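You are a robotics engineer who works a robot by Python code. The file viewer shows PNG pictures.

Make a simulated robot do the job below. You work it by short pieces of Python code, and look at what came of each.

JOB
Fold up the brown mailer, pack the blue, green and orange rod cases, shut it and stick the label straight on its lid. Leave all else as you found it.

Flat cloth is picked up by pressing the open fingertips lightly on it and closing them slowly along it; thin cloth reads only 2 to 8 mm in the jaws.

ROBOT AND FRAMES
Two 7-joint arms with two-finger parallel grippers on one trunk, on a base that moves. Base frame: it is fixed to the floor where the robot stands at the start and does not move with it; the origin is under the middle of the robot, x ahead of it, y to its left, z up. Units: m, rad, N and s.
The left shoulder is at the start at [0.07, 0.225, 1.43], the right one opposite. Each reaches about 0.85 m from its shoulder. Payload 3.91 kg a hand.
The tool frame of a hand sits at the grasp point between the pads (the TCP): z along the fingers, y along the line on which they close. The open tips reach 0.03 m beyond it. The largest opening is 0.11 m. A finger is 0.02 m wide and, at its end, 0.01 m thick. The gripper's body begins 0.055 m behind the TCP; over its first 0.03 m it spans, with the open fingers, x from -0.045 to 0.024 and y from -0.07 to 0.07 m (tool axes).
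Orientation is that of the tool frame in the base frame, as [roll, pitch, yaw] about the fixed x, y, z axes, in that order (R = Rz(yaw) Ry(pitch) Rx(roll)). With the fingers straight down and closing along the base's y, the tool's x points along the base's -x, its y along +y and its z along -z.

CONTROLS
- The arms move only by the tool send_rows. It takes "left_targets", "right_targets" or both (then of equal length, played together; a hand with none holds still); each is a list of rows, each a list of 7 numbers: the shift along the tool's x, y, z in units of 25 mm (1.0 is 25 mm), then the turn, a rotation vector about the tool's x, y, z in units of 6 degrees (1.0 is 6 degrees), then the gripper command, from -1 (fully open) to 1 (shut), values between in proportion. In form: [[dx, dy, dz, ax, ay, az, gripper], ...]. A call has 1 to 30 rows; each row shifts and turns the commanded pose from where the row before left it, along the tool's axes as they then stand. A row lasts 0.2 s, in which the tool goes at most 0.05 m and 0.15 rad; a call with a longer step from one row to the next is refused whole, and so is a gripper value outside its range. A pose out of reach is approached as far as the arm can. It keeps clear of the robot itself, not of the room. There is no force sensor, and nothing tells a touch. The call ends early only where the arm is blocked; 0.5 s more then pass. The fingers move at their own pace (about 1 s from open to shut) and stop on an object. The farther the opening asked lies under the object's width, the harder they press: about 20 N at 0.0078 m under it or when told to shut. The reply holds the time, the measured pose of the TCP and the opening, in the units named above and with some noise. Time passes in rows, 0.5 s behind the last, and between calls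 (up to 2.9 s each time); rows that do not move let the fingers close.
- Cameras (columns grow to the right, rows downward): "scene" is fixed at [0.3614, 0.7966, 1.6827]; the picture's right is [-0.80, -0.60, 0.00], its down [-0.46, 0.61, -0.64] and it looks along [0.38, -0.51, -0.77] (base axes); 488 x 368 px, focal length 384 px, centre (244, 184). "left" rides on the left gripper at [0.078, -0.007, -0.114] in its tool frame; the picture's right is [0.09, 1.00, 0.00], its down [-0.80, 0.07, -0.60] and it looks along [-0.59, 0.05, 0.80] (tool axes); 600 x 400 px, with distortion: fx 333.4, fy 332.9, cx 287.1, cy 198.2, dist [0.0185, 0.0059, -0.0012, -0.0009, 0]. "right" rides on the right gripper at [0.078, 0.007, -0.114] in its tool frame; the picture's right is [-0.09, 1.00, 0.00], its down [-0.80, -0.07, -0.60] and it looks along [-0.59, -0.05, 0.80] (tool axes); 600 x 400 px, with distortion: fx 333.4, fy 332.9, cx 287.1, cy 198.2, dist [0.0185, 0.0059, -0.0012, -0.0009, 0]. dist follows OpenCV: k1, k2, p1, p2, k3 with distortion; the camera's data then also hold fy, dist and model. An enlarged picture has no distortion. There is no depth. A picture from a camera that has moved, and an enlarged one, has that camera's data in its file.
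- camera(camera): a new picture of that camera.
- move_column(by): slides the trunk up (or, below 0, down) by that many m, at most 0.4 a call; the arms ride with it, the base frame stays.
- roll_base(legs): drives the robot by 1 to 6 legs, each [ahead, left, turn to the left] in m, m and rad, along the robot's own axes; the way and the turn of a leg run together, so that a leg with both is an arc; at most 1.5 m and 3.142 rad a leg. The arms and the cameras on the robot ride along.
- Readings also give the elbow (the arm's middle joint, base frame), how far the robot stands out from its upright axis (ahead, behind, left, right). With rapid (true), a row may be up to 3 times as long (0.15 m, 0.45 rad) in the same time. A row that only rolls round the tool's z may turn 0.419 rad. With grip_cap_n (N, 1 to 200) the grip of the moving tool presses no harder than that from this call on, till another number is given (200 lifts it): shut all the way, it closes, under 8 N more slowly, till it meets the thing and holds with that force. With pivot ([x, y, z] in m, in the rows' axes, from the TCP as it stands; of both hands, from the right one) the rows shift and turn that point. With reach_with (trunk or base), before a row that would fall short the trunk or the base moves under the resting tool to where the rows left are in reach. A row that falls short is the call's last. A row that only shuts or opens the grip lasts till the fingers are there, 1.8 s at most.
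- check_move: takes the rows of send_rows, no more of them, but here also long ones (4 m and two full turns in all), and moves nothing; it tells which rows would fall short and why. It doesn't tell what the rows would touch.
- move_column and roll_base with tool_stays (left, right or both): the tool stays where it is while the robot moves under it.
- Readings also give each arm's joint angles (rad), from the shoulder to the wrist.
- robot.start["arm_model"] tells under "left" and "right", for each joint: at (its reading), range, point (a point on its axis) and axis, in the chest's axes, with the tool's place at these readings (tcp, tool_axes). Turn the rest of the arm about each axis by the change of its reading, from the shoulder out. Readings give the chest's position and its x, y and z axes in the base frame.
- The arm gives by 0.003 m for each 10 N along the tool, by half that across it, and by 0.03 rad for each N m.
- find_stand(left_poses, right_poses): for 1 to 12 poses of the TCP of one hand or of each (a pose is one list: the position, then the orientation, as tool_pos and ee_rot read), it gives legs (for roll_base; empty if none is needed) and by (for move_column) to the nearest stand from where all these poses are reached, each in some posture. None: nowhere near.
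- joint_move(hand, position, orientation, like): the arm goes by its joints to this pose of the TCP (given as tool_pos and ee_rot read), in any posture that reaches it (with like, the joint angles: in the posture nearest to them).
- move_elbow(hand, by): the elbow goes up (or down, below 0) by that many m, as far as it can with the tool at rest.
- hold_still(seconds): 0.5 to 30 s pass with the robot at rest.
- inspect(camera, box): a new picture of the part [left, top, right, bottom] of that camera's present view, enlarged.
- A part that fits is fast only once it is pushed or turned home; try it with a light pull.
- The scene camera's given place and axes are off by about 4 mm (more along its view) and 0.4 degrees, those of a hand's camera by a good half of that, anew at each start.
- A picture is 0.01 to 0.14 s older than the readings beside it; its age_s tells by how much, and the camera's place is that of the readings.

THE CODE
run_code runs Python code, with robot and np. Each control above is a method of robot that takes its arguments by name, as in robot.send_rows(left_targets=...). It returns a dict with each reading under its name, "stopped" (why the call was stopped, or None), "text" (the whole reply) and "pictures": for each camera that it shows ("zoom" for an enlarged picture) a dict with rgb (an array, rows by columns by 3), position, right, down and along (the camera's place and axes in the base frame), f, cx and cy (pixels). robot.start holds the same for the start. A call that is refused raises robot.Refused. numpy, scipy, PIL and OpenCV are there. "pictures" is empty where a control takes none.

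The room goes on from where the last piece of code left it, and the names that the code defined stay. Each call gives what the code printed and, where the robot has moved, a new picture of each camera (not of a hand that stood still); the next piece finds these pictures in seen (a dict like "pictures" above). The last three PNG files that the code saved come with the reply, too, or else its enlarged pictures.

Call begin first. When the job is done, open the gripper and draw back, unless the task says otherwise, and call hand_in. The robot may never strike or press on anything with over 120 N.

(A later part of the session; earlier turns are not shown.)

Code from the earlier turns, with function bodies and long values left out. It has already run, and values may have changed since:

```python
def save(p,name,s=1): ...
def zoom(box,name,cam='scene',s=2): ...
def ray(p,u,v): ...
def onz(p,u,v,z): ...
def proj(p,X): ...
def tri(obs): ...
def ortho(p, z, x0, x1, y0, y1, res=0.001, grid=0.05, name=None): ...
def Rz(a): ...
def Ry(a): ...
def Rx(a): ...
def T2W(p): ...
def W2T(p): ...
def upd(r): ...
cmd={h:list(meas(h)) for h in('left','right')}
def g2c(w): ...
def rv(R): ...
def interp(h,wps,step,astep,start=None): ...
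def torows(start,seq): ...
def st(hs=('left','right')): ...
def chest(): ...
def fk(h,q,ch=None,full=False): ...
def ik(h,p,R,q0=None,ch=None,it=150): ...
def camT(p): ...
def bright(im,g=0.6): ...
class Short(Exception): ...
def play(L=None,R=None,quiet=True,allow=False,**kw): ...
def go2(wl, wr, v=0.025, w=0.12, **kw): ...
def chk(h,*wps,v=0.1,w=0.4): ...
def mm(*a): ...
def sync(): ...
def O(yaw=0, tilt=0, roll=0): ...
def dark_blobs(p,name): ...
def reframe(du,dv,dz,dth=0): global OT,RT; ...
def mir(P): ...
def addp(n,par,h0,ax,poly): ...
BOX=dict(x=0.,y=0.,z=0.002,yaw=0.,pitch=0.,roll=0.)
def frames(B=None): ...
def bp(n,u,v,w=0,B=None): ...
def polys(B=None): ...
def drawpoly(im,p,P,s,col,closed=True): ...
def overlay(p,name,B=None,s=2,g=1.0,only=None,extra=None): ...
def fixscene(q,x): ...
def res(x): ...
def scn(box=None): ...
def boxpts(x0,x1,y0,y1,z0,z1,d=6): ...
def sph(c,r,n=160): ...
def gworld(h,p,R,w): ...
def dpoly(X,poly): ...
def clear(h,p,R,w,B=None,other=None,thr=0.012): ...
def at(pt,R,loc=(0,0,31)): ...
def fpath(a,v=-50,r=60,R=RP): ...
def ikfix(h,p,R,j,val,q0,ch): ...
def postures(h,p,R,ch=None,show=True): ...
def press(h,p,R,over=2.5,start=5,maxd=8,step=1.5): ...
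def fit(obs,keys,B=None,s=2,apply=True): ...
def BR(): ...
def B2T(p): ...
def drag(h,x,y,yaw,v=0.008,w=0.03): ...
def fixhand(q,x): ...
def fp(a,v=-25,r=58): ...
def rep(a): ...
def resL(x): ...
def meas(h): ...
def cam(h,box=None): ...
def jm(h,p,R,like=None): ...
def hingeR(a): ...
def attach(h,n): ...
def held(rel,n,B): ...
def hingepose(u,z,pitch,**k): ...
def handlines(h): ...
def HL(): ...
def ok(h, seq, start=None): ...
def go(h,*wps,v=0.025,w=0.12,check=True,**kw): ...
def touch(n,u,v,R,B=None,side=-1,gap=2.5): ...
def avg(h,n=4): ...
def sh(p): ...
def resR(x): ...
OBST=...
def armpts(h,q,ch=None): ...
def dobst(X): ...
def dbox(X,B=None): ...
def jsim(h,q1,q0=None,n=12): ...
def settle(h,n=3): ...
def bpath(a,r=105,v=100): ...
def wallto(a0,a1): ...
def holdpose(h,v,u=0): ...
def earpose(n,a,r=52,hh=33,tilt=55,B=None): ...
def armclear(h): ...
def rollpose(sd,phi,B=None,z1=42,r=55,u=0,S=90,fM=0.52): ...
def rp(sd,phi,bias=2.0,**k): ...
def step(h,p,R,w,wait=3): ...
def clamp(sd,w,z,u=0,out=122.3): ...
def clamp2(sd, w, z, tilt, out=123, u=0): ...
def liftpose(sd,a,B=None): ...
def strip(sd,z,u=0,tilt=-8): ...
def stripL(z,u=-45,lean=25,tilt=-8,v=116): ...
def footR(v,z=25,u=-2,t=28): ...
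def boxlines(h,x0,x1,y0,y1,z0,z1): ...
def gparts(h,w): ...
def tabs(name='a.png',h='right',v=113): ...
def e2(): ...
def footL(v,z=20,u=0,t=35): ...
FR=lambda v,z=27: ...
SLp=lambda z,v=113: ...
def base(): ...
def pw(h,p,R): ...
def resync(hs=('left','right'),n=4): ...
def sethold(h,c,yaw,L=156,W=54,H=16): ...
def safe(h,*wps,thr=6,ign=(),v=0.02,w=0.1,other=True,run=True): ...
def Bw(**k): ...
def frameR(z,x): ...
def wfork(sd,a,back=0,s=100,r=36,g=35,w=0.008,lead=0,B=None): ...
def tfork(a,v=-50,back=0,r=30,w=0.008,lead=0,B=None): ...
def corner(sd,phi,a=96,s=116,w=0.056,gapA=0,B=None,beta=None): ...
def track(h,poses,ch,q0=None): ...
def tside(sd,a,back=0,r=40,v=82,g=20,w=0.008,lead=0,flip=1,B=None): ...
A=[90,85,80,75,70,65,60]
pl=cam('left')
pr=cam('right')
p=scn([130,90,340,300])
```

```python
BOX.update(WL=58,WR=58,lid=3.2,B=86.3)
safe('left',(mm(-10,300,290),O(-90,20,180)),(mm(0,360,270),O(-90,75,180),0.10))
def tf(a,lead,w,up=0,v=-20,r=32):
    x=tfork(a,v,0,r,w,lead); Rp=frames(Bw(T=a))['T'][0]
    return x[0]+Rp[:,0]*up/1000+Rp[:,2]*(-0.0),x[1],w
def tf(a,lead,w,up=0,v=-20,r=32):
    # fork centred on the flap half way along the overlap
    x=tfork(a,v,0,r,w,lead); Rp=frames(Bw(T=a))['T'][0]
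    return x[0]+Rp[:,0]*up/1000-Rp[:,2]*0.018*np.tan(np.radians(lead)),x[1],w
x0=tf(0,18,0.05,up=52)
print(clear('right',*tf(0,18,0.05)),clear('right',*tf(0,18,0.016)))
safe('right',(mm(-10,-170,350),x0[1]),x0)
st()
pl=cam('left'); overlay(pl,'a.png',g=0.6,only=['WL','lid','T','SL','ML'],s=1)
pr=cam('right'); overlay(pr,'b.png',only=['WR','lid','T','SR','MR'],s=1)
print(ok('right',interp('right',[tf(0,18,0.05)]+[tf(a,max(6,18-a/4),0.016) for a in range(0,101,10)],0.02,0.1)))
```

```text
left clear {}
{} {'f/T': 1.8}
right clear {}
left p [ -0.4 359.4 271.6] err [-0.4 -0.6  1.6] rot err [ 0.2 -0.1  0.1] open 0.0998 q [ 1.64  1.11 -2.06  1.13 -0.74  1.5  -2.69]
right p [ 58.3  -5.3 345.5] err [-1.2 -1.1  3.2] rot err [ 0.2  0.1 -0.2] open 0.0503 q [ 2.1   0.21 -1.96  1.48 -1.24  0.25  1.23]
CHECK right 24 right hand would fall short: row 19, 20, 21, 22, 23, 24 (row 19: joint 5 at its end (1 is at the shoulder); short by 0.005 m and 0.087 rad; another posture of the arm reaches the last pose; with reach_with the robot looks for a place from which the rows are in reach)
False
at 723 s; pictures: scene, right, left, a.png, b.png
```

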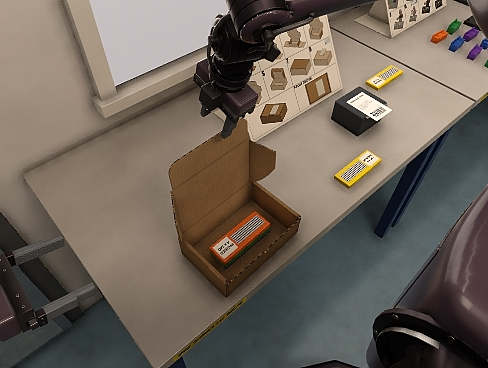

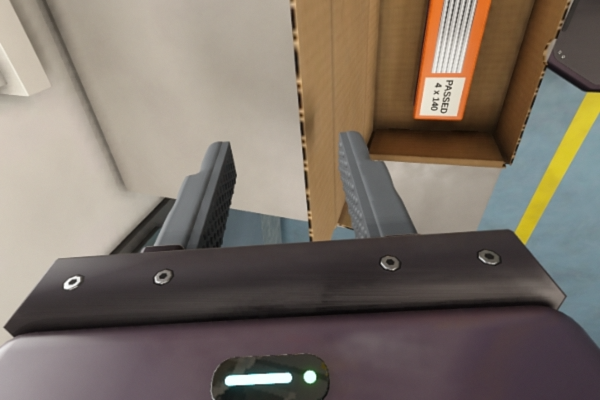

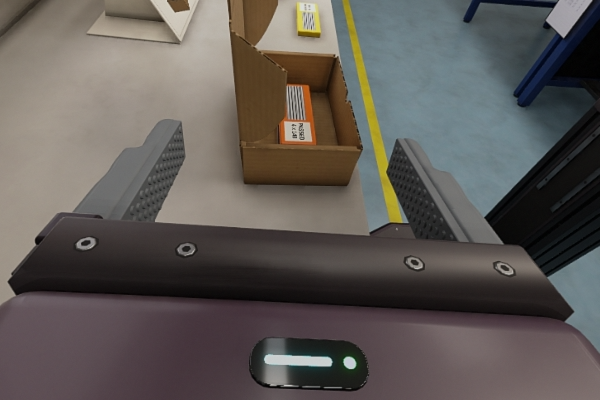

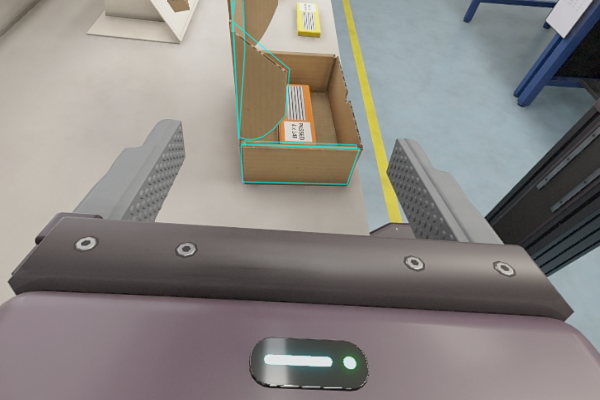

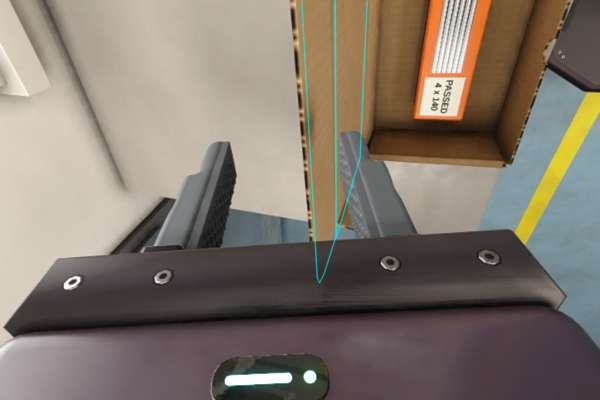

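```python
def tf(a,lead,w,up=0,v=-20,r=32,g=0):
    Rp,t=frames(Bw(T=a))['T']; gg=np.radians(g)
    R=Rp@Ry(np.radians(-lead))@frameR([-np.cos(gg),np.sin(gg),0],[0,-1,0])
    return at(Rp@mm(303+r+up,v,-18*np.tan(np.radians(lead)))+t,R),R,w
print(np.round(tf(0,18,0.05,up=52)[1]-cmd['right'][1],2))
for g in(25,40,55):
  for v in (-20,-60):
    path=[tf(0,14,0.05,up=52,g=g,v=v),tf(0,14,0.05,g=g,v=v)]+[tf(a,max(6,14-a/4),0.012,g=g,v=v) for a in range(0,106,7)]
    print(g,v,ok('right',interp('right',path,0.02,0.1)),clear('right',*path[1]),clear('right',*path[-1],Bw(T=103)))
```

```text
[[-0.  0.  0.]
 [ 0.  0.  0.]
 [-0.  0.  0.]]
25 -20 True {} {'f/T': 1.8}
25 -60 True {} {'f/T': 1.8}
40 -20 True {} {'f/T': 1.7}
40 -60 True {} {'f/T': 1.8, 'body/WR': 10.2}
55 -20 True {'body/T': 3.8} {'f/T': 0.3, 'body/T': 4.2, 'body/WR': 7.3}
55 -60 True {} {'f/T': 2.1, 'f/WR': 7.4, 'body/WR': 0.1}
at 723 s; pictures: scene
```

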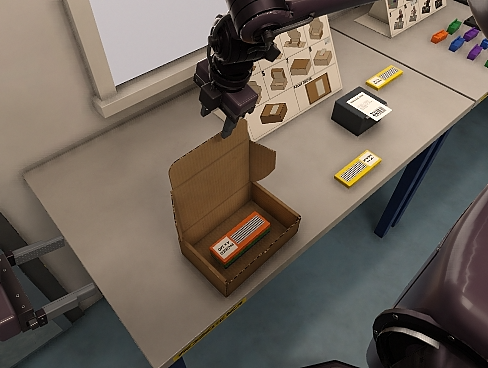

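```python
BOX.update(lid=2.3)
go('right',tf(0,14,0.045,up=54,g=28),w=0.08)
go('right',tf(0,14,0.045,g=28),v=0.01)
play(R=[tf(0,14,0.013,g=28)]*6)
go('right',*[tf(a,max(7,14-a/4),max(0.007,0.013-a*0.0002),g=28) for a in range(5,61,5)],w=0.07,v=0.01)
BOX.update(T=60); st(['right'])
pl=cam('left'); overlay(pl,'a.png',g=0.6,only=['WL','lid','T','SL','ML'],s=1)
p=scn([130,90,340,300]); overlay(p,'c.png',only=['WL','WR','lid','T','F'])
```

```text
right p [ 13.6 -21.7 260.1] err [-0.9 -0.2  1.4] rot err [ 0.   0.2 -0.3] open 0.0096 q [ 1.61  0.86 -2.18  2.13  0.26 -0.68  0.15]
at 733 s; pictures: scene, right, a.png, c.png
```

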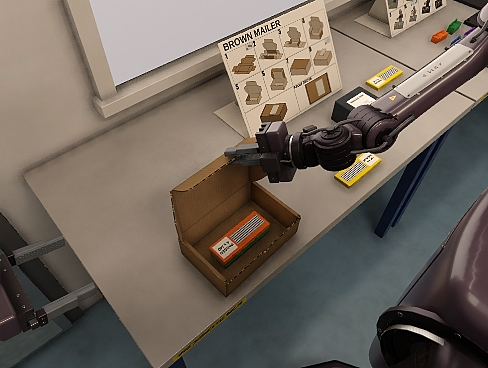

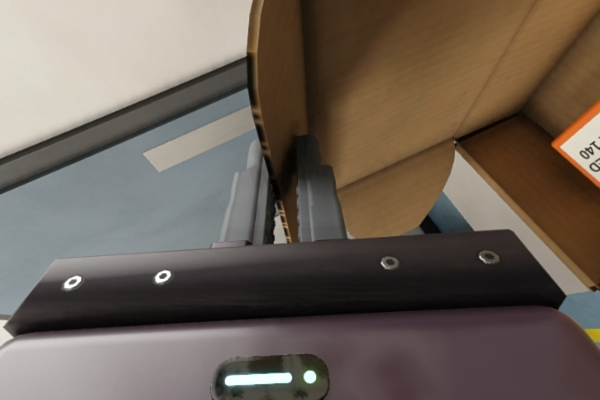

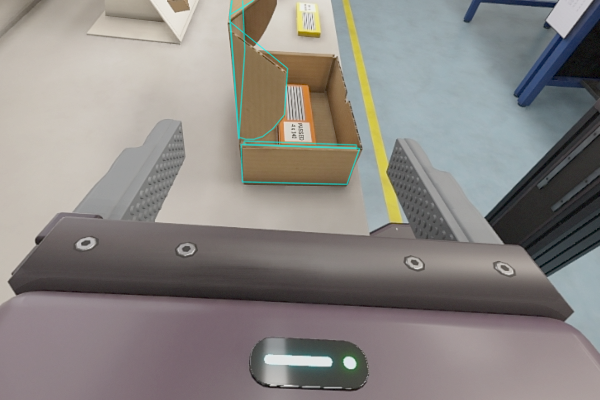

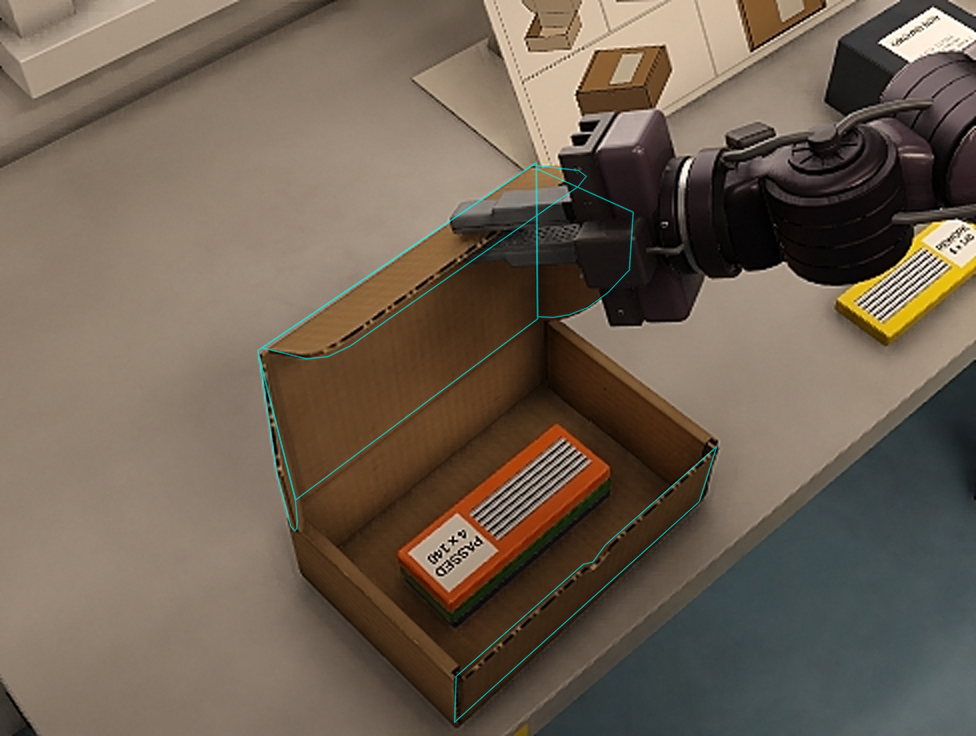

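```python
go('right',*[tf(a,10,0.007,g=28) for a in range(63,99,5)],w=0.07,v=0.01)
BOX.update(T=97); st(['right'])
pl=cam('left',[180,0,380,133]); overlay(pl,'a.png',g=0.6,only=['WL','lid','T','SL','ML'],s=1)
p=scn([130,90,340,300]); overlay(p,'c.png',only=['WL','WR','lid','T','F'])
```

```text
right p [  8.4 -22.3 220.8] err [ 1.2 -0.4  0.3] rot err [-0.   0.6  0. ] open 0.0112 q [ 0.92  0.66 -2.01  1.7   1.23 -0.14 -0.81]
at 736 s; pictures: scene, right, a.png, c.png
```

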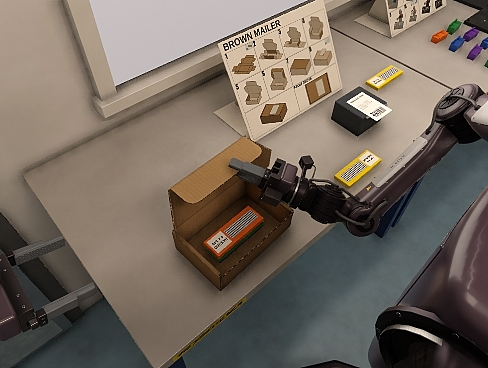

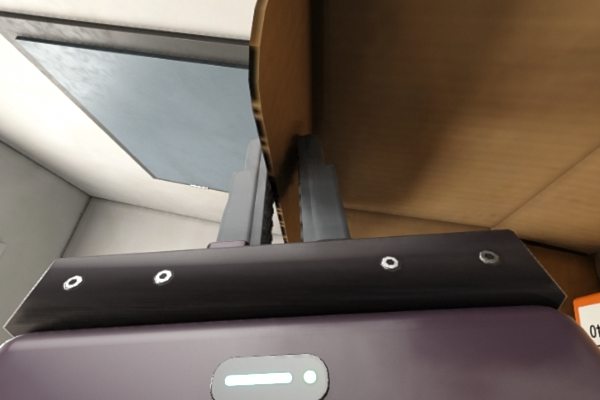

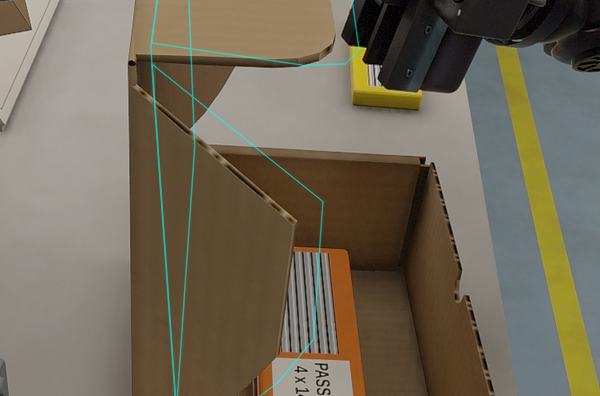

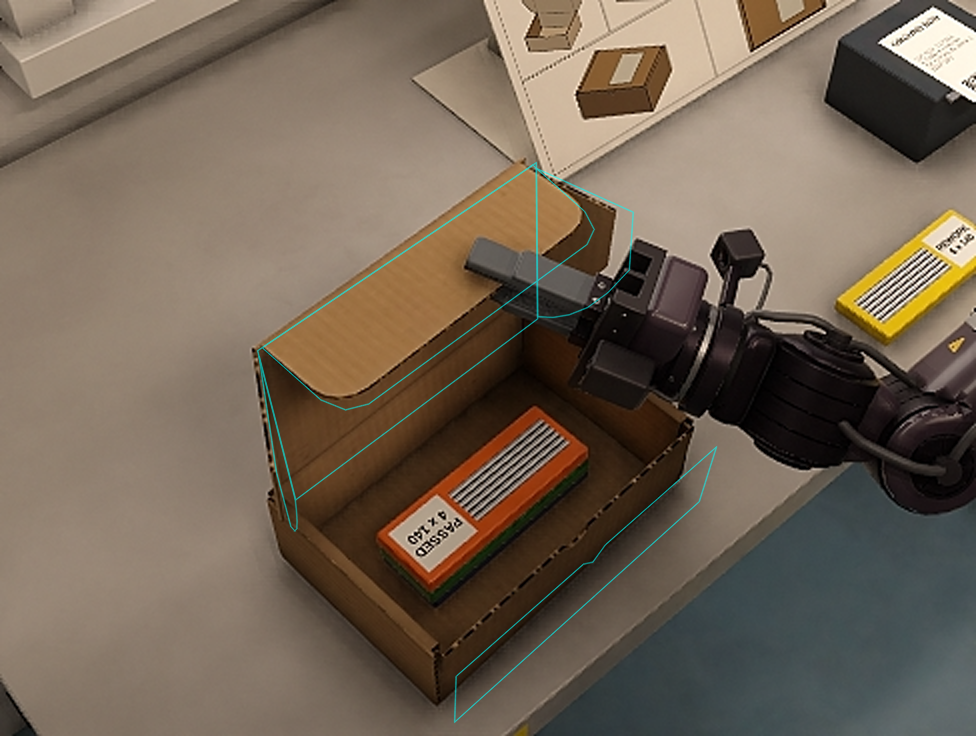

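```python
B=fit([(p,'F',(-150.5,118.5),(440,654)),(p,'F',(-150.5,-118.5),(691,425)),(p,'base',(-76.5,120.5),(438,700)),(p,'B',(151.5,118.5),(271,491)),(p,'lid',(303,-110.7),(523,162)),(p,'lid',(303,110.7),(255,349)),(p,'WR',(273,-175),(615,210)),(p,'T',(371.5,87),(356,396)),(p,'T',(371.5,-87),(575,226))],['x','y','yaw','lid','T'])
overlay(p,'c.png')
pl=cam('left'); overlay(pl,'a.png',g=0.6,s=2)
```

```text
{'x': -0.5, 'y': 12.2, 'yaw': 5.2, 'lid': 7.8, 'T': 84.6} res mm [0.3 1.  2.3 3.1 3.2 2.1 1.8 4.7 1.8]
at 736 s; pictures: c.png, a.png
```

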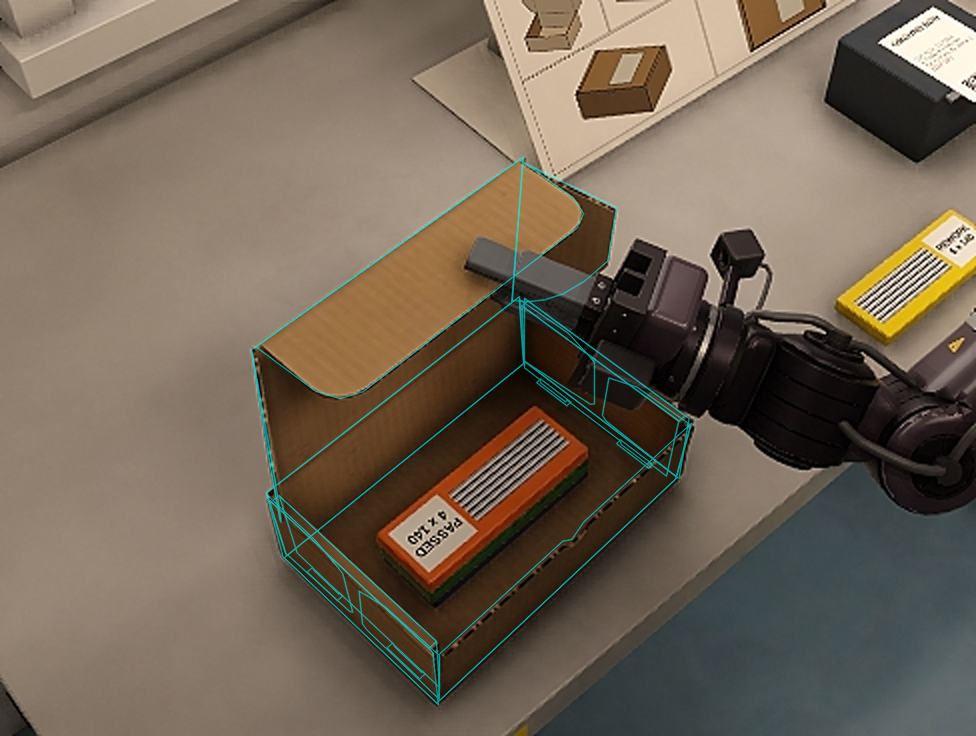

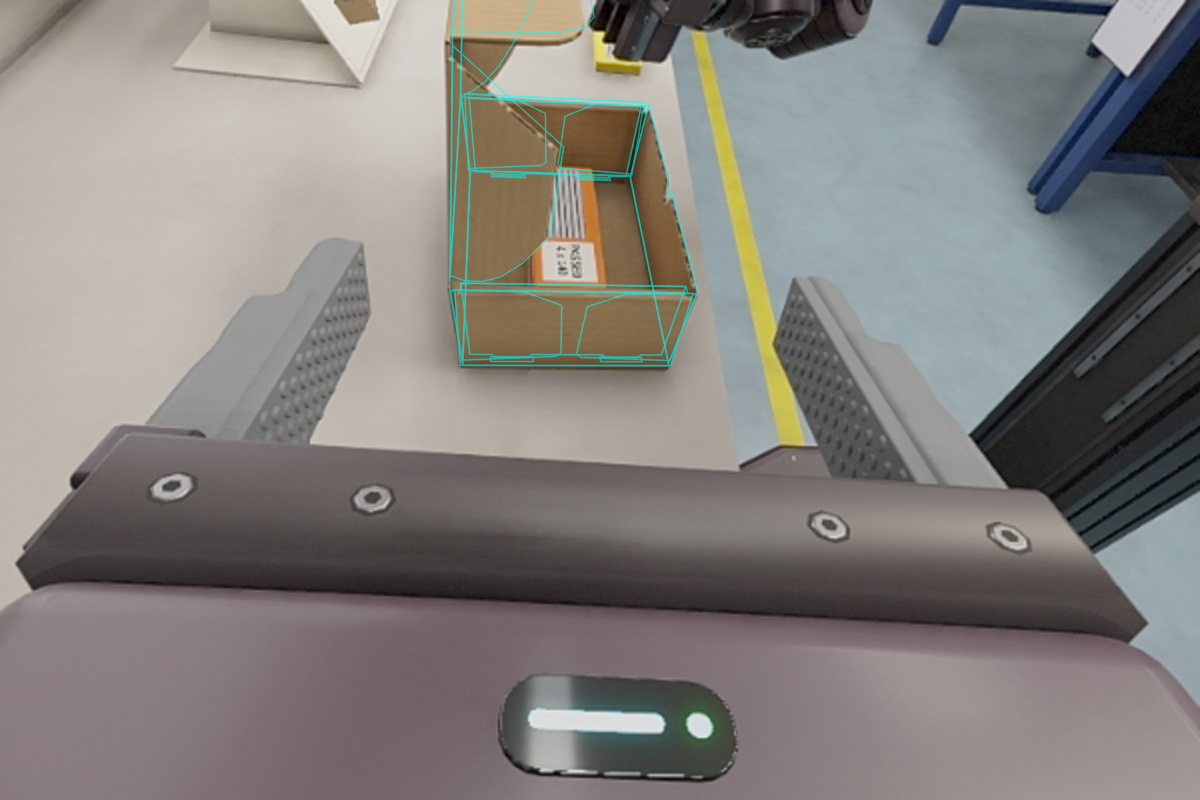

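```python
A=[80,75,70,65,60,55,52]
BOX.update(lid=7)
go('right',*[tf(a,np.interp(a,[52,80],[3,19]),0.011 if a>60 else 0.02,g=28,r=36,v=-20) for a in A],w=0.06,v=0.008)
x=tf(52,3,0.04,g=28,r=36); play(R=[x]*5)
go('right',(x[0]-x[1][:,2]*0.06,x[1]),v=0.012)
BOX.update(T=50,lid=5)
safe('right',(mm(-40,-200,300),O(90,20,0)))
pl=cam('left'); overlay(pl,'a.png',g=0.6,s=2,only=['WL','lid','T','SL','B'])
p=scn([130,90,340,300]); overlay(p,'c.png',only=['WL','WR','lid','T','F'])
```

```text
right clear {}
at 747 s; pictures: scene, right, a.png, c.png
```

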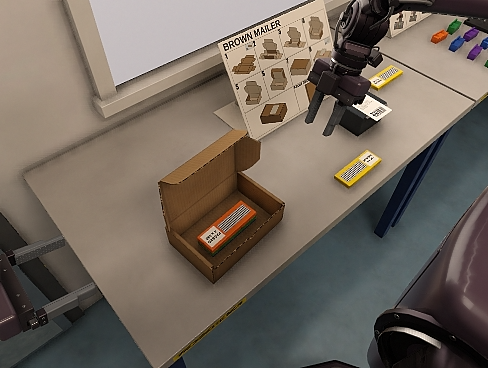

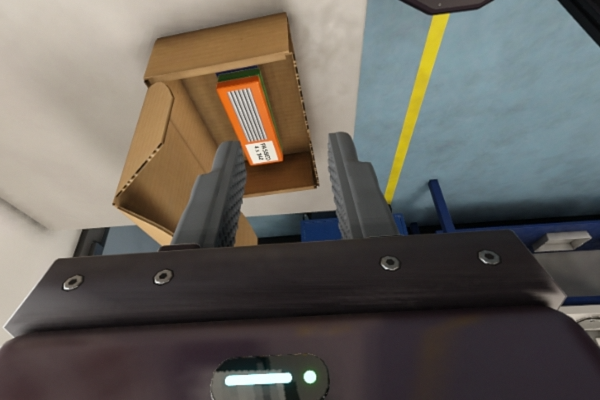

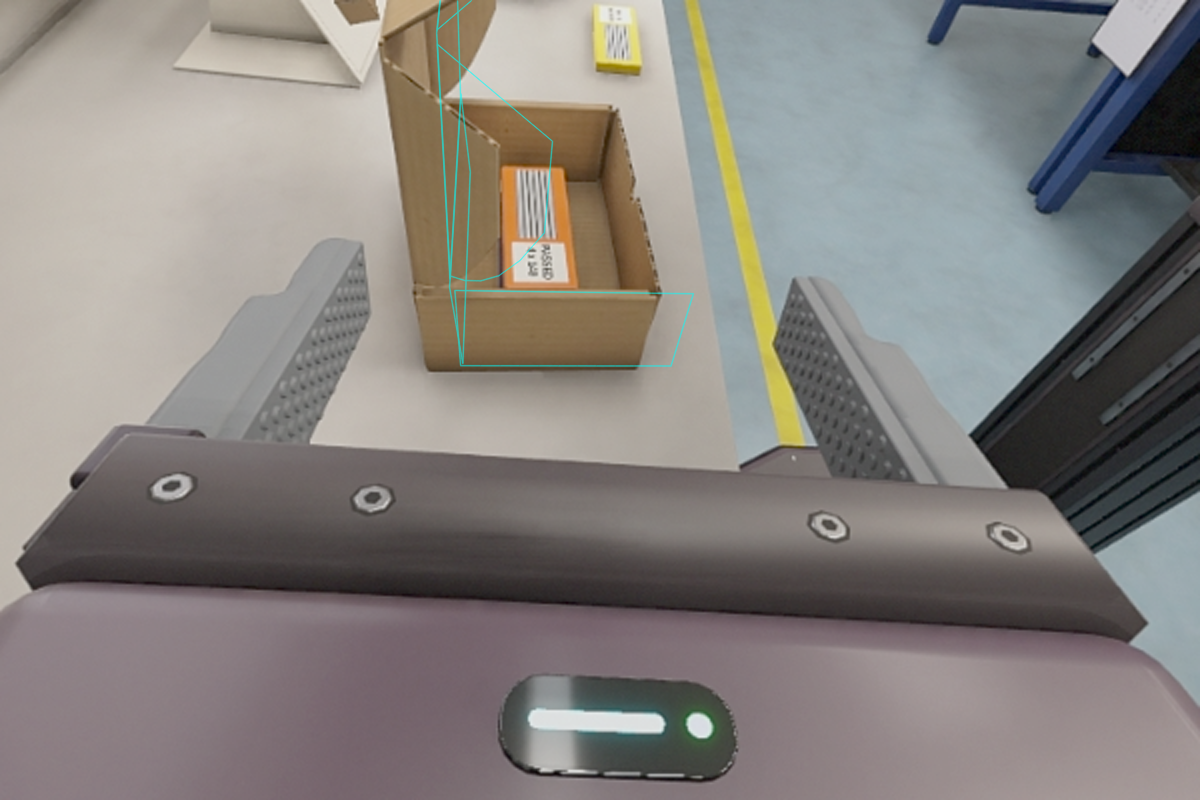

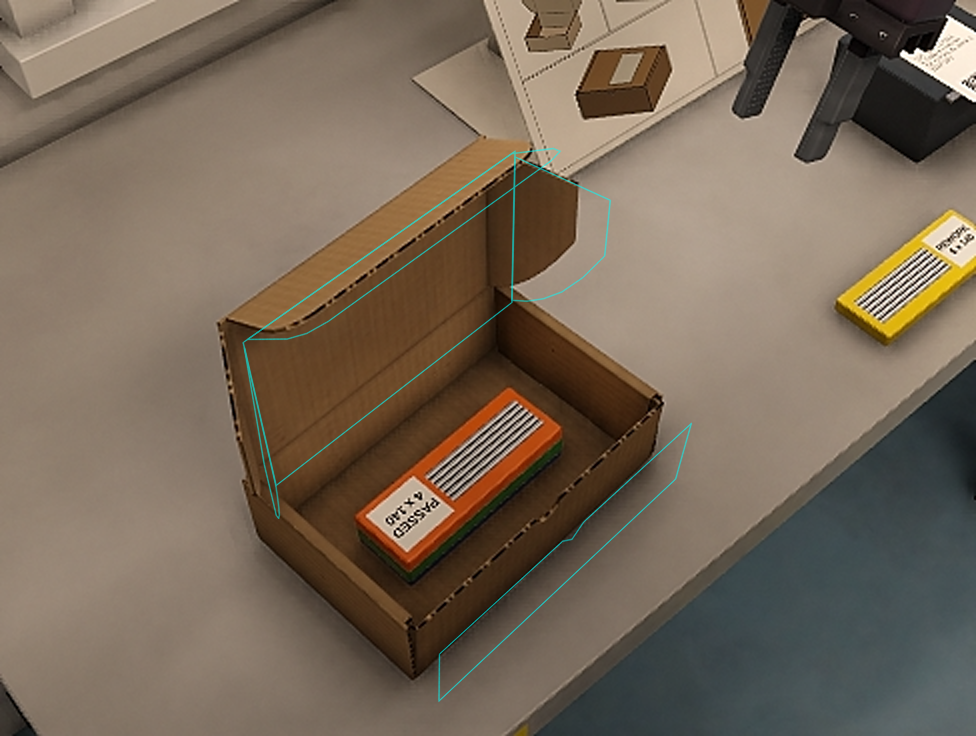

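```python
pr=cam('right')
B=fit([(p,'F',(-150.5,118.5),(414,629)),(p,'F',(-150.5,-118.5),(662,403)),(p,'base',(-76.5,120.5),(415,677)),(p,'B',(151.5,118.5),(245,481)),(p,'lid',(303,-110.7),(484,138)),(p,'lid',(303,110.7),(221,322)),(p,'WR',(273,-175),(578,182)),(p,'WR',(218.5,-175),(573,243)),(p,'T',(371.5,87),(290,328)),(p,'T',(371.5,-87),(522,160)),
 (pl,'SL',(78,120.5),(428,370)),(pl,'SL',(-78,120.5),(638,367)),(pl,'F',(-150.5,118.5),(660,294)),(pl,'B',(151.5,118.5),(416,287)),(pl,'WL',(273,175),(497,146)),(pl,'lid',(303,110.7),(384,41))],['x','y','yaw','lid','T','WL','WR','F','B'])
overlay(p,'c.png'); overlay(pl,'a.png',g=0.6,s=2,only=['WL','lid','T','SL','B','F']); overlay(pr,'b.png',s=2,only=['WR','lid','T','SR','B','F'])
```

```text
{'x': 25.0, 'y': 16.4, 'yaw': 6.1, 'lid': 0.3, 'T': 62.4, 'WL': 51.2, 'WR': 61.1, 'F': 85.5, 'B': 89.6} res mm [ 1.3  1.4  3.5  2.1  2.9  4.4  1.6  1.6 10.8  2.5  1.2  1.4  2.9  2.3  0.2  4.6]
at 747 s; pictures: c.png, a.png, b.png
```

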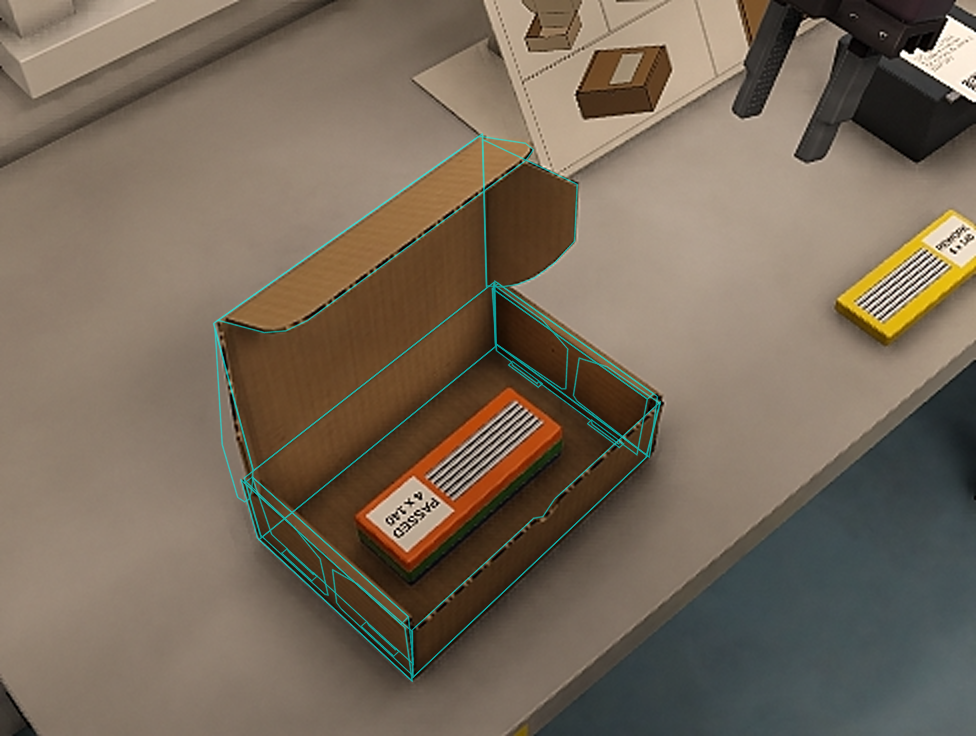

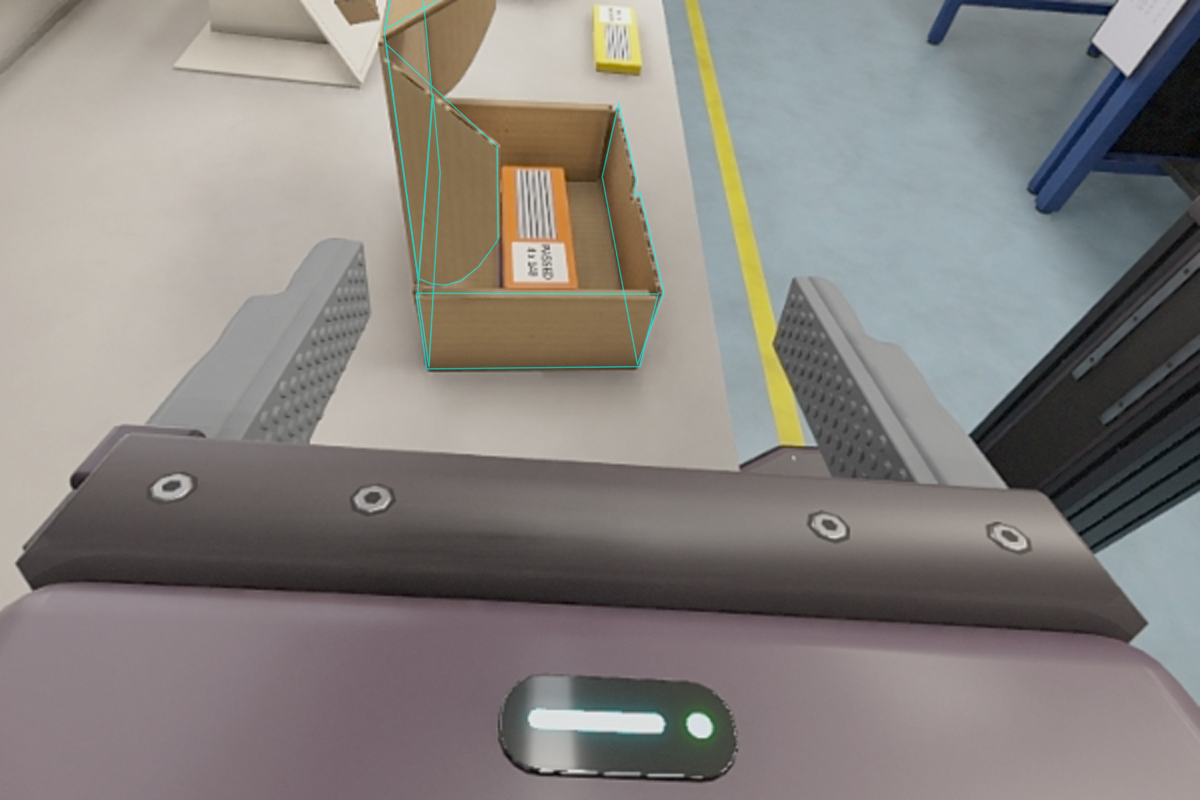

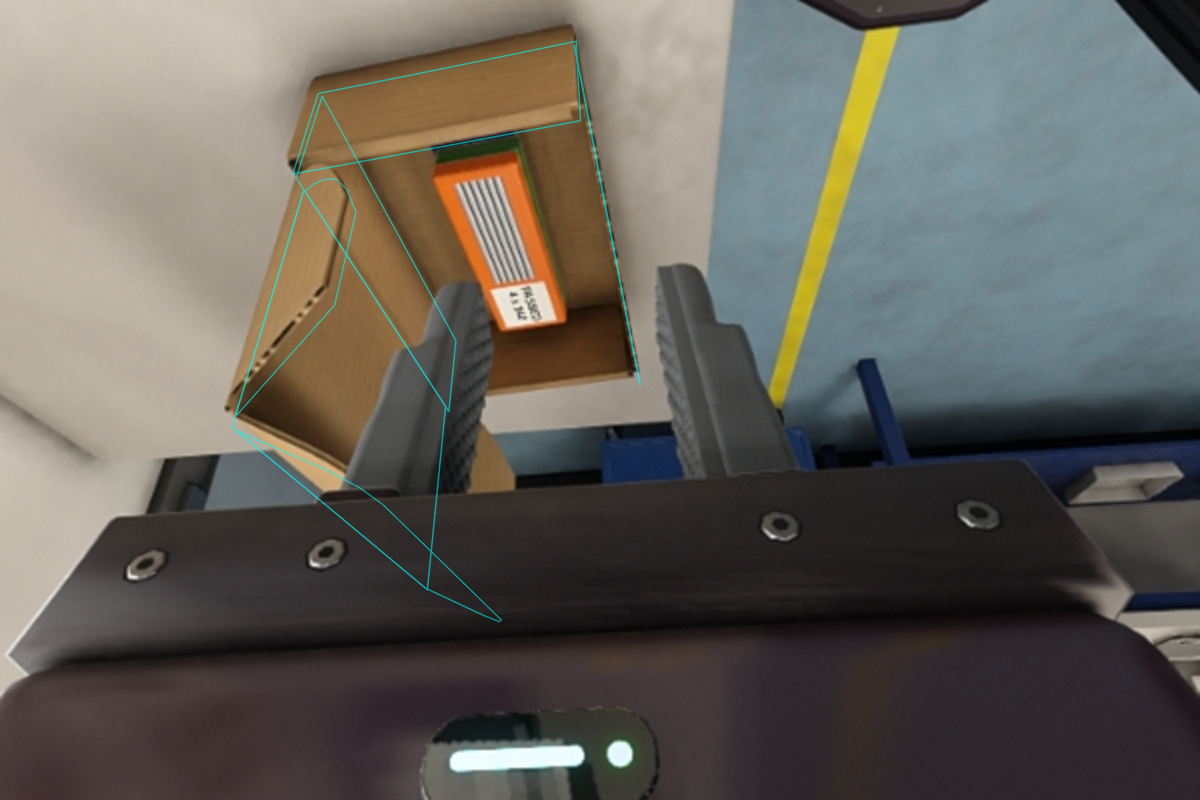

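```python
BOX.update(WL=58,WR=59,B=88.5,lid=1.4,T=60)
r=upd(robot.roll_base(legs=[[0.065,0.005,0.04]],tool_stays='both')); print(r['stopped'],base())
resync(n=3)
def capp(sd,up):
    x=corner(sd,90,a=42,gapA=8); return x[0]+mm(0,0,up),x[1],x[2]
for sd,h in(('L','left'),('R','right')):
    print(np.round(capp(sd,55)[0]*1000),clear(h,*capp(sd,0)),[clear(h,*corner(sd,ph),Bw(lid=180-88.5-ph,WL=96,WR=96)) for ph in(90,60,35,25)])
safe('right',(mm(40,-180,290),capp('R',55)[1]),capp('R',55))
safe('left',(mm(20,300,290),O(-100,20,180)),(mm(40,260,290),O(-30,10,180)),(mm(60,230,290),capp('L',55)[1]),capp('L',55))
st()
pl=cam('left'); overlay(pl,'a.png',g=0.6,s=2,only=['WL','lid','T','SL','B','F'])
pr=cam('right'); overlay(pr,'b.png',s=2,only=['WR','lid','T','SR','B','F'])
```

```text
None (array([-453.,   12.]), np.float64(3.6))
left resync [-0.9  0.1  1.2] [-0.2 -0.1  0.3]
right resync [-0.5  0.7 -0.2] [ 0.2  0.  -0.1]
[ 91. 165. 275.] {'f/lid': 9.2, 'f/WL': 9.7} [{'f/lid': 1.4, 'f/T': 9.4, 'f/WL': 1.4}, {'f/lid': 1.4, 'f/WL': 1.4}, {'f/lid': 1.4, 'f/WL': 1.4}, {'f/lid': 1.4, 'f/SL': 7.7, 'f/ML': 7.7, 'f/IL': 9.0, 'f/EFL': 10.2, 'f/WL': 1.4}]
[ 121. -115.  275.] {'f/lid': 9.2, 'f/WR': 9.7} [{'f/WR': 1.4, 'f/lid': 1.4, 'f/T': 9.4}, {'f/WR': 1.4, 'f/lid': 1.4}, {'f/WR': 1.4, 'f/lid': 1.4}, {'f/SR': 7.7, 'f/MR': 7.7, 'f/IR': 9.0, 'f/EFR': 10.3, 'f/WR': 1.4, 'f/lid': 1.4}]
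right clear {'card': 0.0}
Traceback (most recent call last):
  File "code161", line 9, in <module>
    safe('right',(mm(40,-180,290),capp('R',55)[1]),capp('R',55))
    ~~~~^^^^^^^^^^^^^^^^^^^^^^^^^^^^^^^^^^^^^^^^^^^^^^^^^^^^^^^^
  File "code127", line 18, in safe
    if bad: raise Exception('too close %s'%bad)
            ^^^^^^^^^^^^^^^^^^^^^^^^^^^^^^^^^^^
Exception: too close {'card': 0.0}
at 751 s; pictures: scene
```

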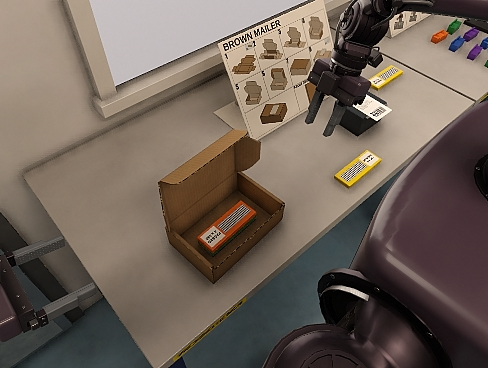

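```python
p=scn()
def onv(p,u,v,y):
    a=onz(p,u,v,0.0); o=p['position']; return o+(a-o)*(y-o[1])/(a[1]-o[1])
b=onz(p,251,139.5,0.0); print(np.round(b*1000)); t=onv(p,218,43,b[1]); print(np.round(t*1000))
b2=onz(p,342,88,0.0); print(np.round(b2*1000)); 
CARD=(b,t)
_dobst0=globals().get('_dobst0',dobst)
OBST.pop('card')
def dobst(X):
    out=_dobst0(X); b,t=CARD; d=(t-b)/np.linalg.norm(t-b); n=np.array([-d[2],0,d[0]])
    out['card']=np.linalg.norm(np.stack([np.maximum(0,(X-b)@n),np.maximum(0,X[:,1]-b[1]),np.maximum(0,-0.662-X[:,1]),np.maximum(0,X[:,2]-t[2])],1),axis=1).min()
    return out
for x in [capp('R',55),capp('R',0),corner('R',90),corner('R',60),corner('R',35)]:
    print(round(dobst(np.vstack(list(gworld('right',*x).values())))['card']*1000))
```

```text
[ 237. -253.    0.]
[ 380. -253.  259.]
[ 224. -668.    0.]
205
161
187
222
229
at 751 s; pictures: none, as the robot has not moved
```

```python
CARD=(mm(210,-225,0),mm(330,-225,330))
safe('right',(mm(40,-180,290),capp('R',55)[1]),capp('R',55))
safe('left',(mm(20,300,290),O(-100,20,180)),(mm(40,260,290),O(-30,10,180)),(mm(60,230,290),capp('L',55)[1]),capp('L',55))
st()
pl=cam('left'); overlay(pl,'a.png',g=0.6,s=2,only=['WL','lid','T','SL','B','F'])
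pr=cam('right'); overlay(pr,'b.png',s=2,only=['WR','lid','T','SR','B','F'])
```

```text
right clear {}
left clear {}
left p [ 90.8 164.7 274.3] err [-0.5 -0.3 -0.6] rot err [ 0.2 -0.3  0.1] open 0.0566 q [ 1.94  0.39 -2.08  1.28 -1.27  0.73  0.15]
right p [ 122.9 -116.8  273.2] err [ 1.9 -1.8 -1.7] rot err [0.3 0.1 0. ] open 0.0562 q [ 1.97  0.38 -2.2   1.18 -1.29  0.83 -0.09]
at 765 s; pictures: scene, right, left, a.png, b.png
```

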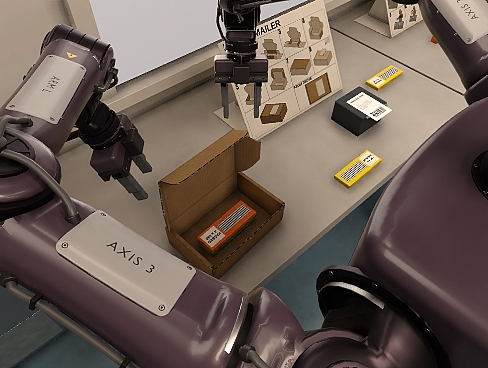

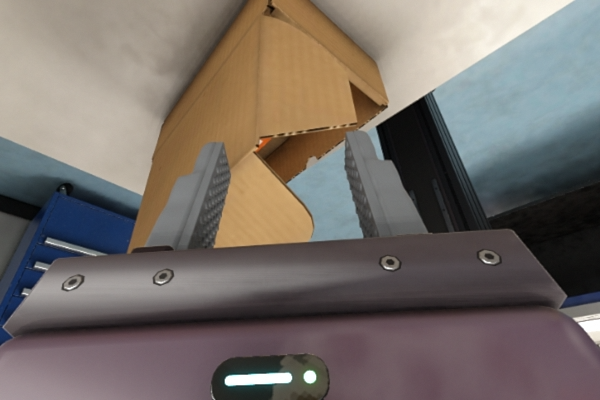

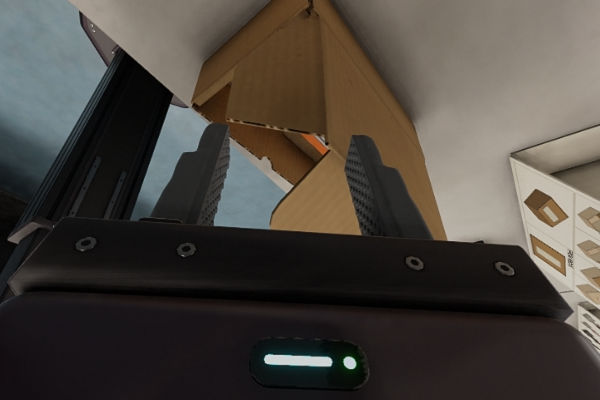

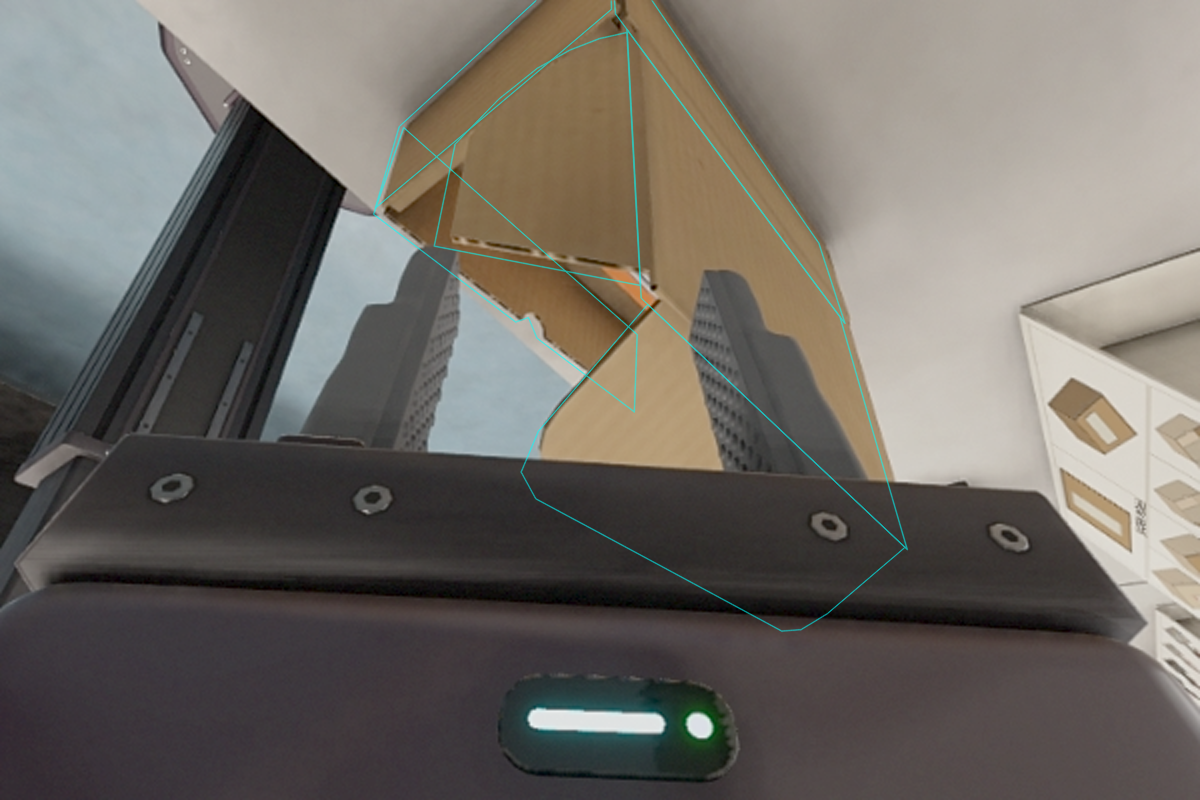

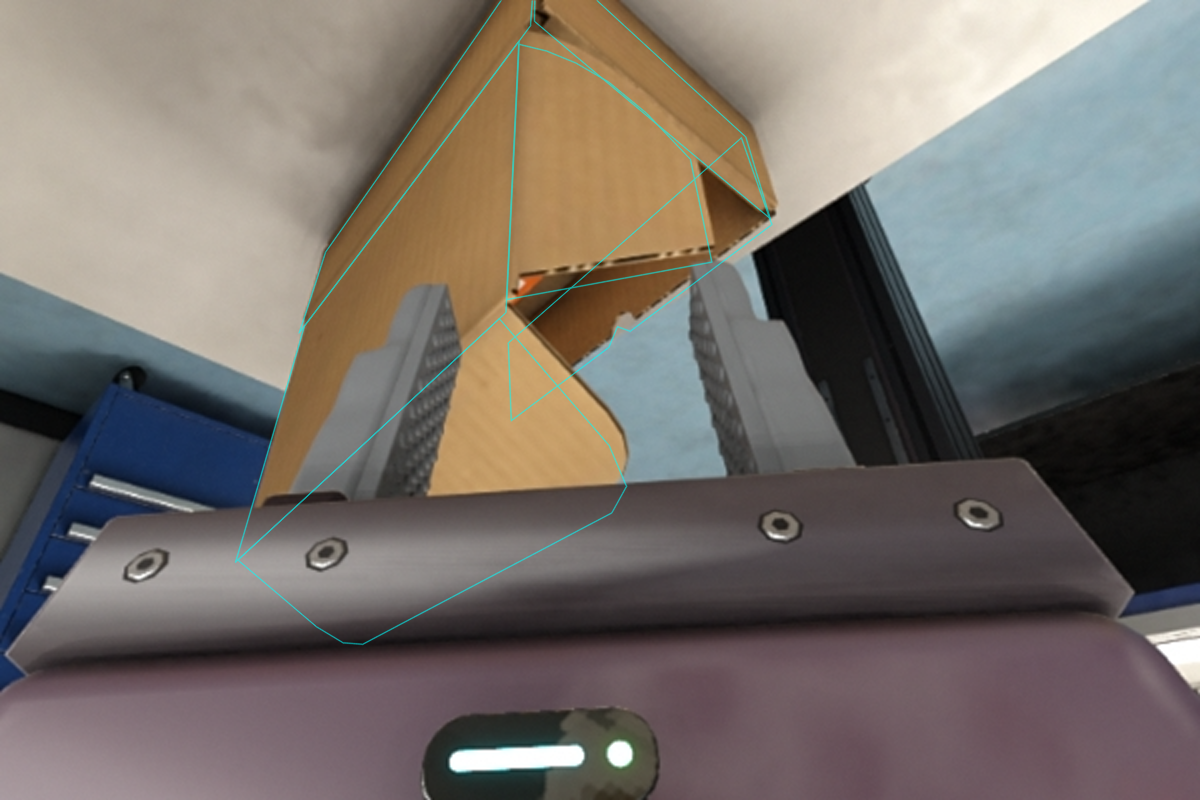

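```python
oL=[(pl,'lid',(303,110.7),(661,297)),(pl,'lid',(297,110.7),(650,271)),(pl,'WL',(273,175),(453,238)),(pl,'F',(-150.5,118.5),(383,208)),(pl,'B',(151.5,118.5),(618,22)),(pl,'base',(-76.5,120.5),(403,124)),(pl,'base',(76.5,-120.5),(820,243)),(pl,'B',(151.5,-118.5),(849,322))]
oR=[(pr,'lid',(303,-110.7),(509,298)),(pr,'lid',(297,-110.7),(519,275)),(pr,'WR',(273,-175),(714,250)),(pr,'F',(-150.5,-118.5),(774,211)),(pr,'B',(151.5,-118.5),(541,20)),(pr,'base',(-76.5,-120.5),(751,128)),(pr,'base',(76.5,120.5),(328,245)),(pr,'B',(151.5,118.5),(301,326))]
BL=fit(oL,['x','y','z','yaw','lid','WL'],apply=False)
BRr=fit(oR,['x','y','z','yaw','lid','WR'],apply=False)
B=fit(oL+oR,['x','y','z','yaw','lid','WL','WR','B'],apply=False)
```

```text
{'x': 25.3, 'y': 12.9, 'z': -2.1, 'yaw': 6.0, 'lid': 0.2, 'WL': 57.1} res mm [2.7 2.  1.4 3.  3.4 2.7 0.8 2.6]
{'x': 24.9, 'y': 13.0, 'z': -1.8, 'yaw': 5.8, 'lid': 0.8, 'WR': 60.5} res mm [1.8 1.8 1.  3.5 2.9 1.9 0.8 1.8]
{'x': 25.6, 'y': 13.0, 'z': -1.9, 'yaw': 5.8, 'lid': -0.6, 'WL': 56.8, 'WR': 60.4, 'B': 89.4} res mm [2.4 1.9 1.9 2.5 2.6 2.8 1.1 3.8 2.  2.2 0.7 3.  2.3 2.3 0.8 2.2]
at 765 s; pictures: none, as the robot has not moved
```

```python
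BOX.update(x=0.0255,y=0.013,z=0.0,yaw=5.9,B=89.3,lid=0,WL=57,WR=60)
go2([capp('L',55),capp('L',0)],[capp('R',55),capp('R',0)],v=0.01)
W=[(50,4),(60,1),(70,0),(80,0),(88,0),(95,0)]
go2([corner('L',90,a=a,gapA=g) for a,g in W],[corner('R',90,a=a,gapA=g) for a,g in W],v=0.004)
BOX.update(WL=95,WR=95); st()
def look(only=('WL','WR','lid','T','F','SL','SR')):
    global pl,pr,p
    pl=cam('left'); overlay(pl,'a.png',g=0.6,s=2,only=[k for k in only if k not in('WR','SR')])
    pr=cam('right'); overlay(pr,'b.png',s=2,only=[k for k in only if k not in('WL','SL')])
    p=scn([130,100,320,290]); overlay(p,'c.png',only=[k for k in only if k not in('SL','SR')])
look()
```

```text
left p [ 88.1 122.5 217.3] err [ 1.   0.1 -0.1] rot err [ 0.3 -0.2  0.2] open 0.056 q [ 1.82  0.31 -2.07  1.27 -1.16  0.65  0.26]
right p [107.2 -83.3 215.6] err [-1.  -1.9 -1.8] rot err [0.2 0.2 0.2] open 0.0565 q [ 1.85  0.36 -2.16  1.23 -1.18  0.72  0.04]
at 770 s; pictures: scene, right, left, a.png, b.png, c.png
```

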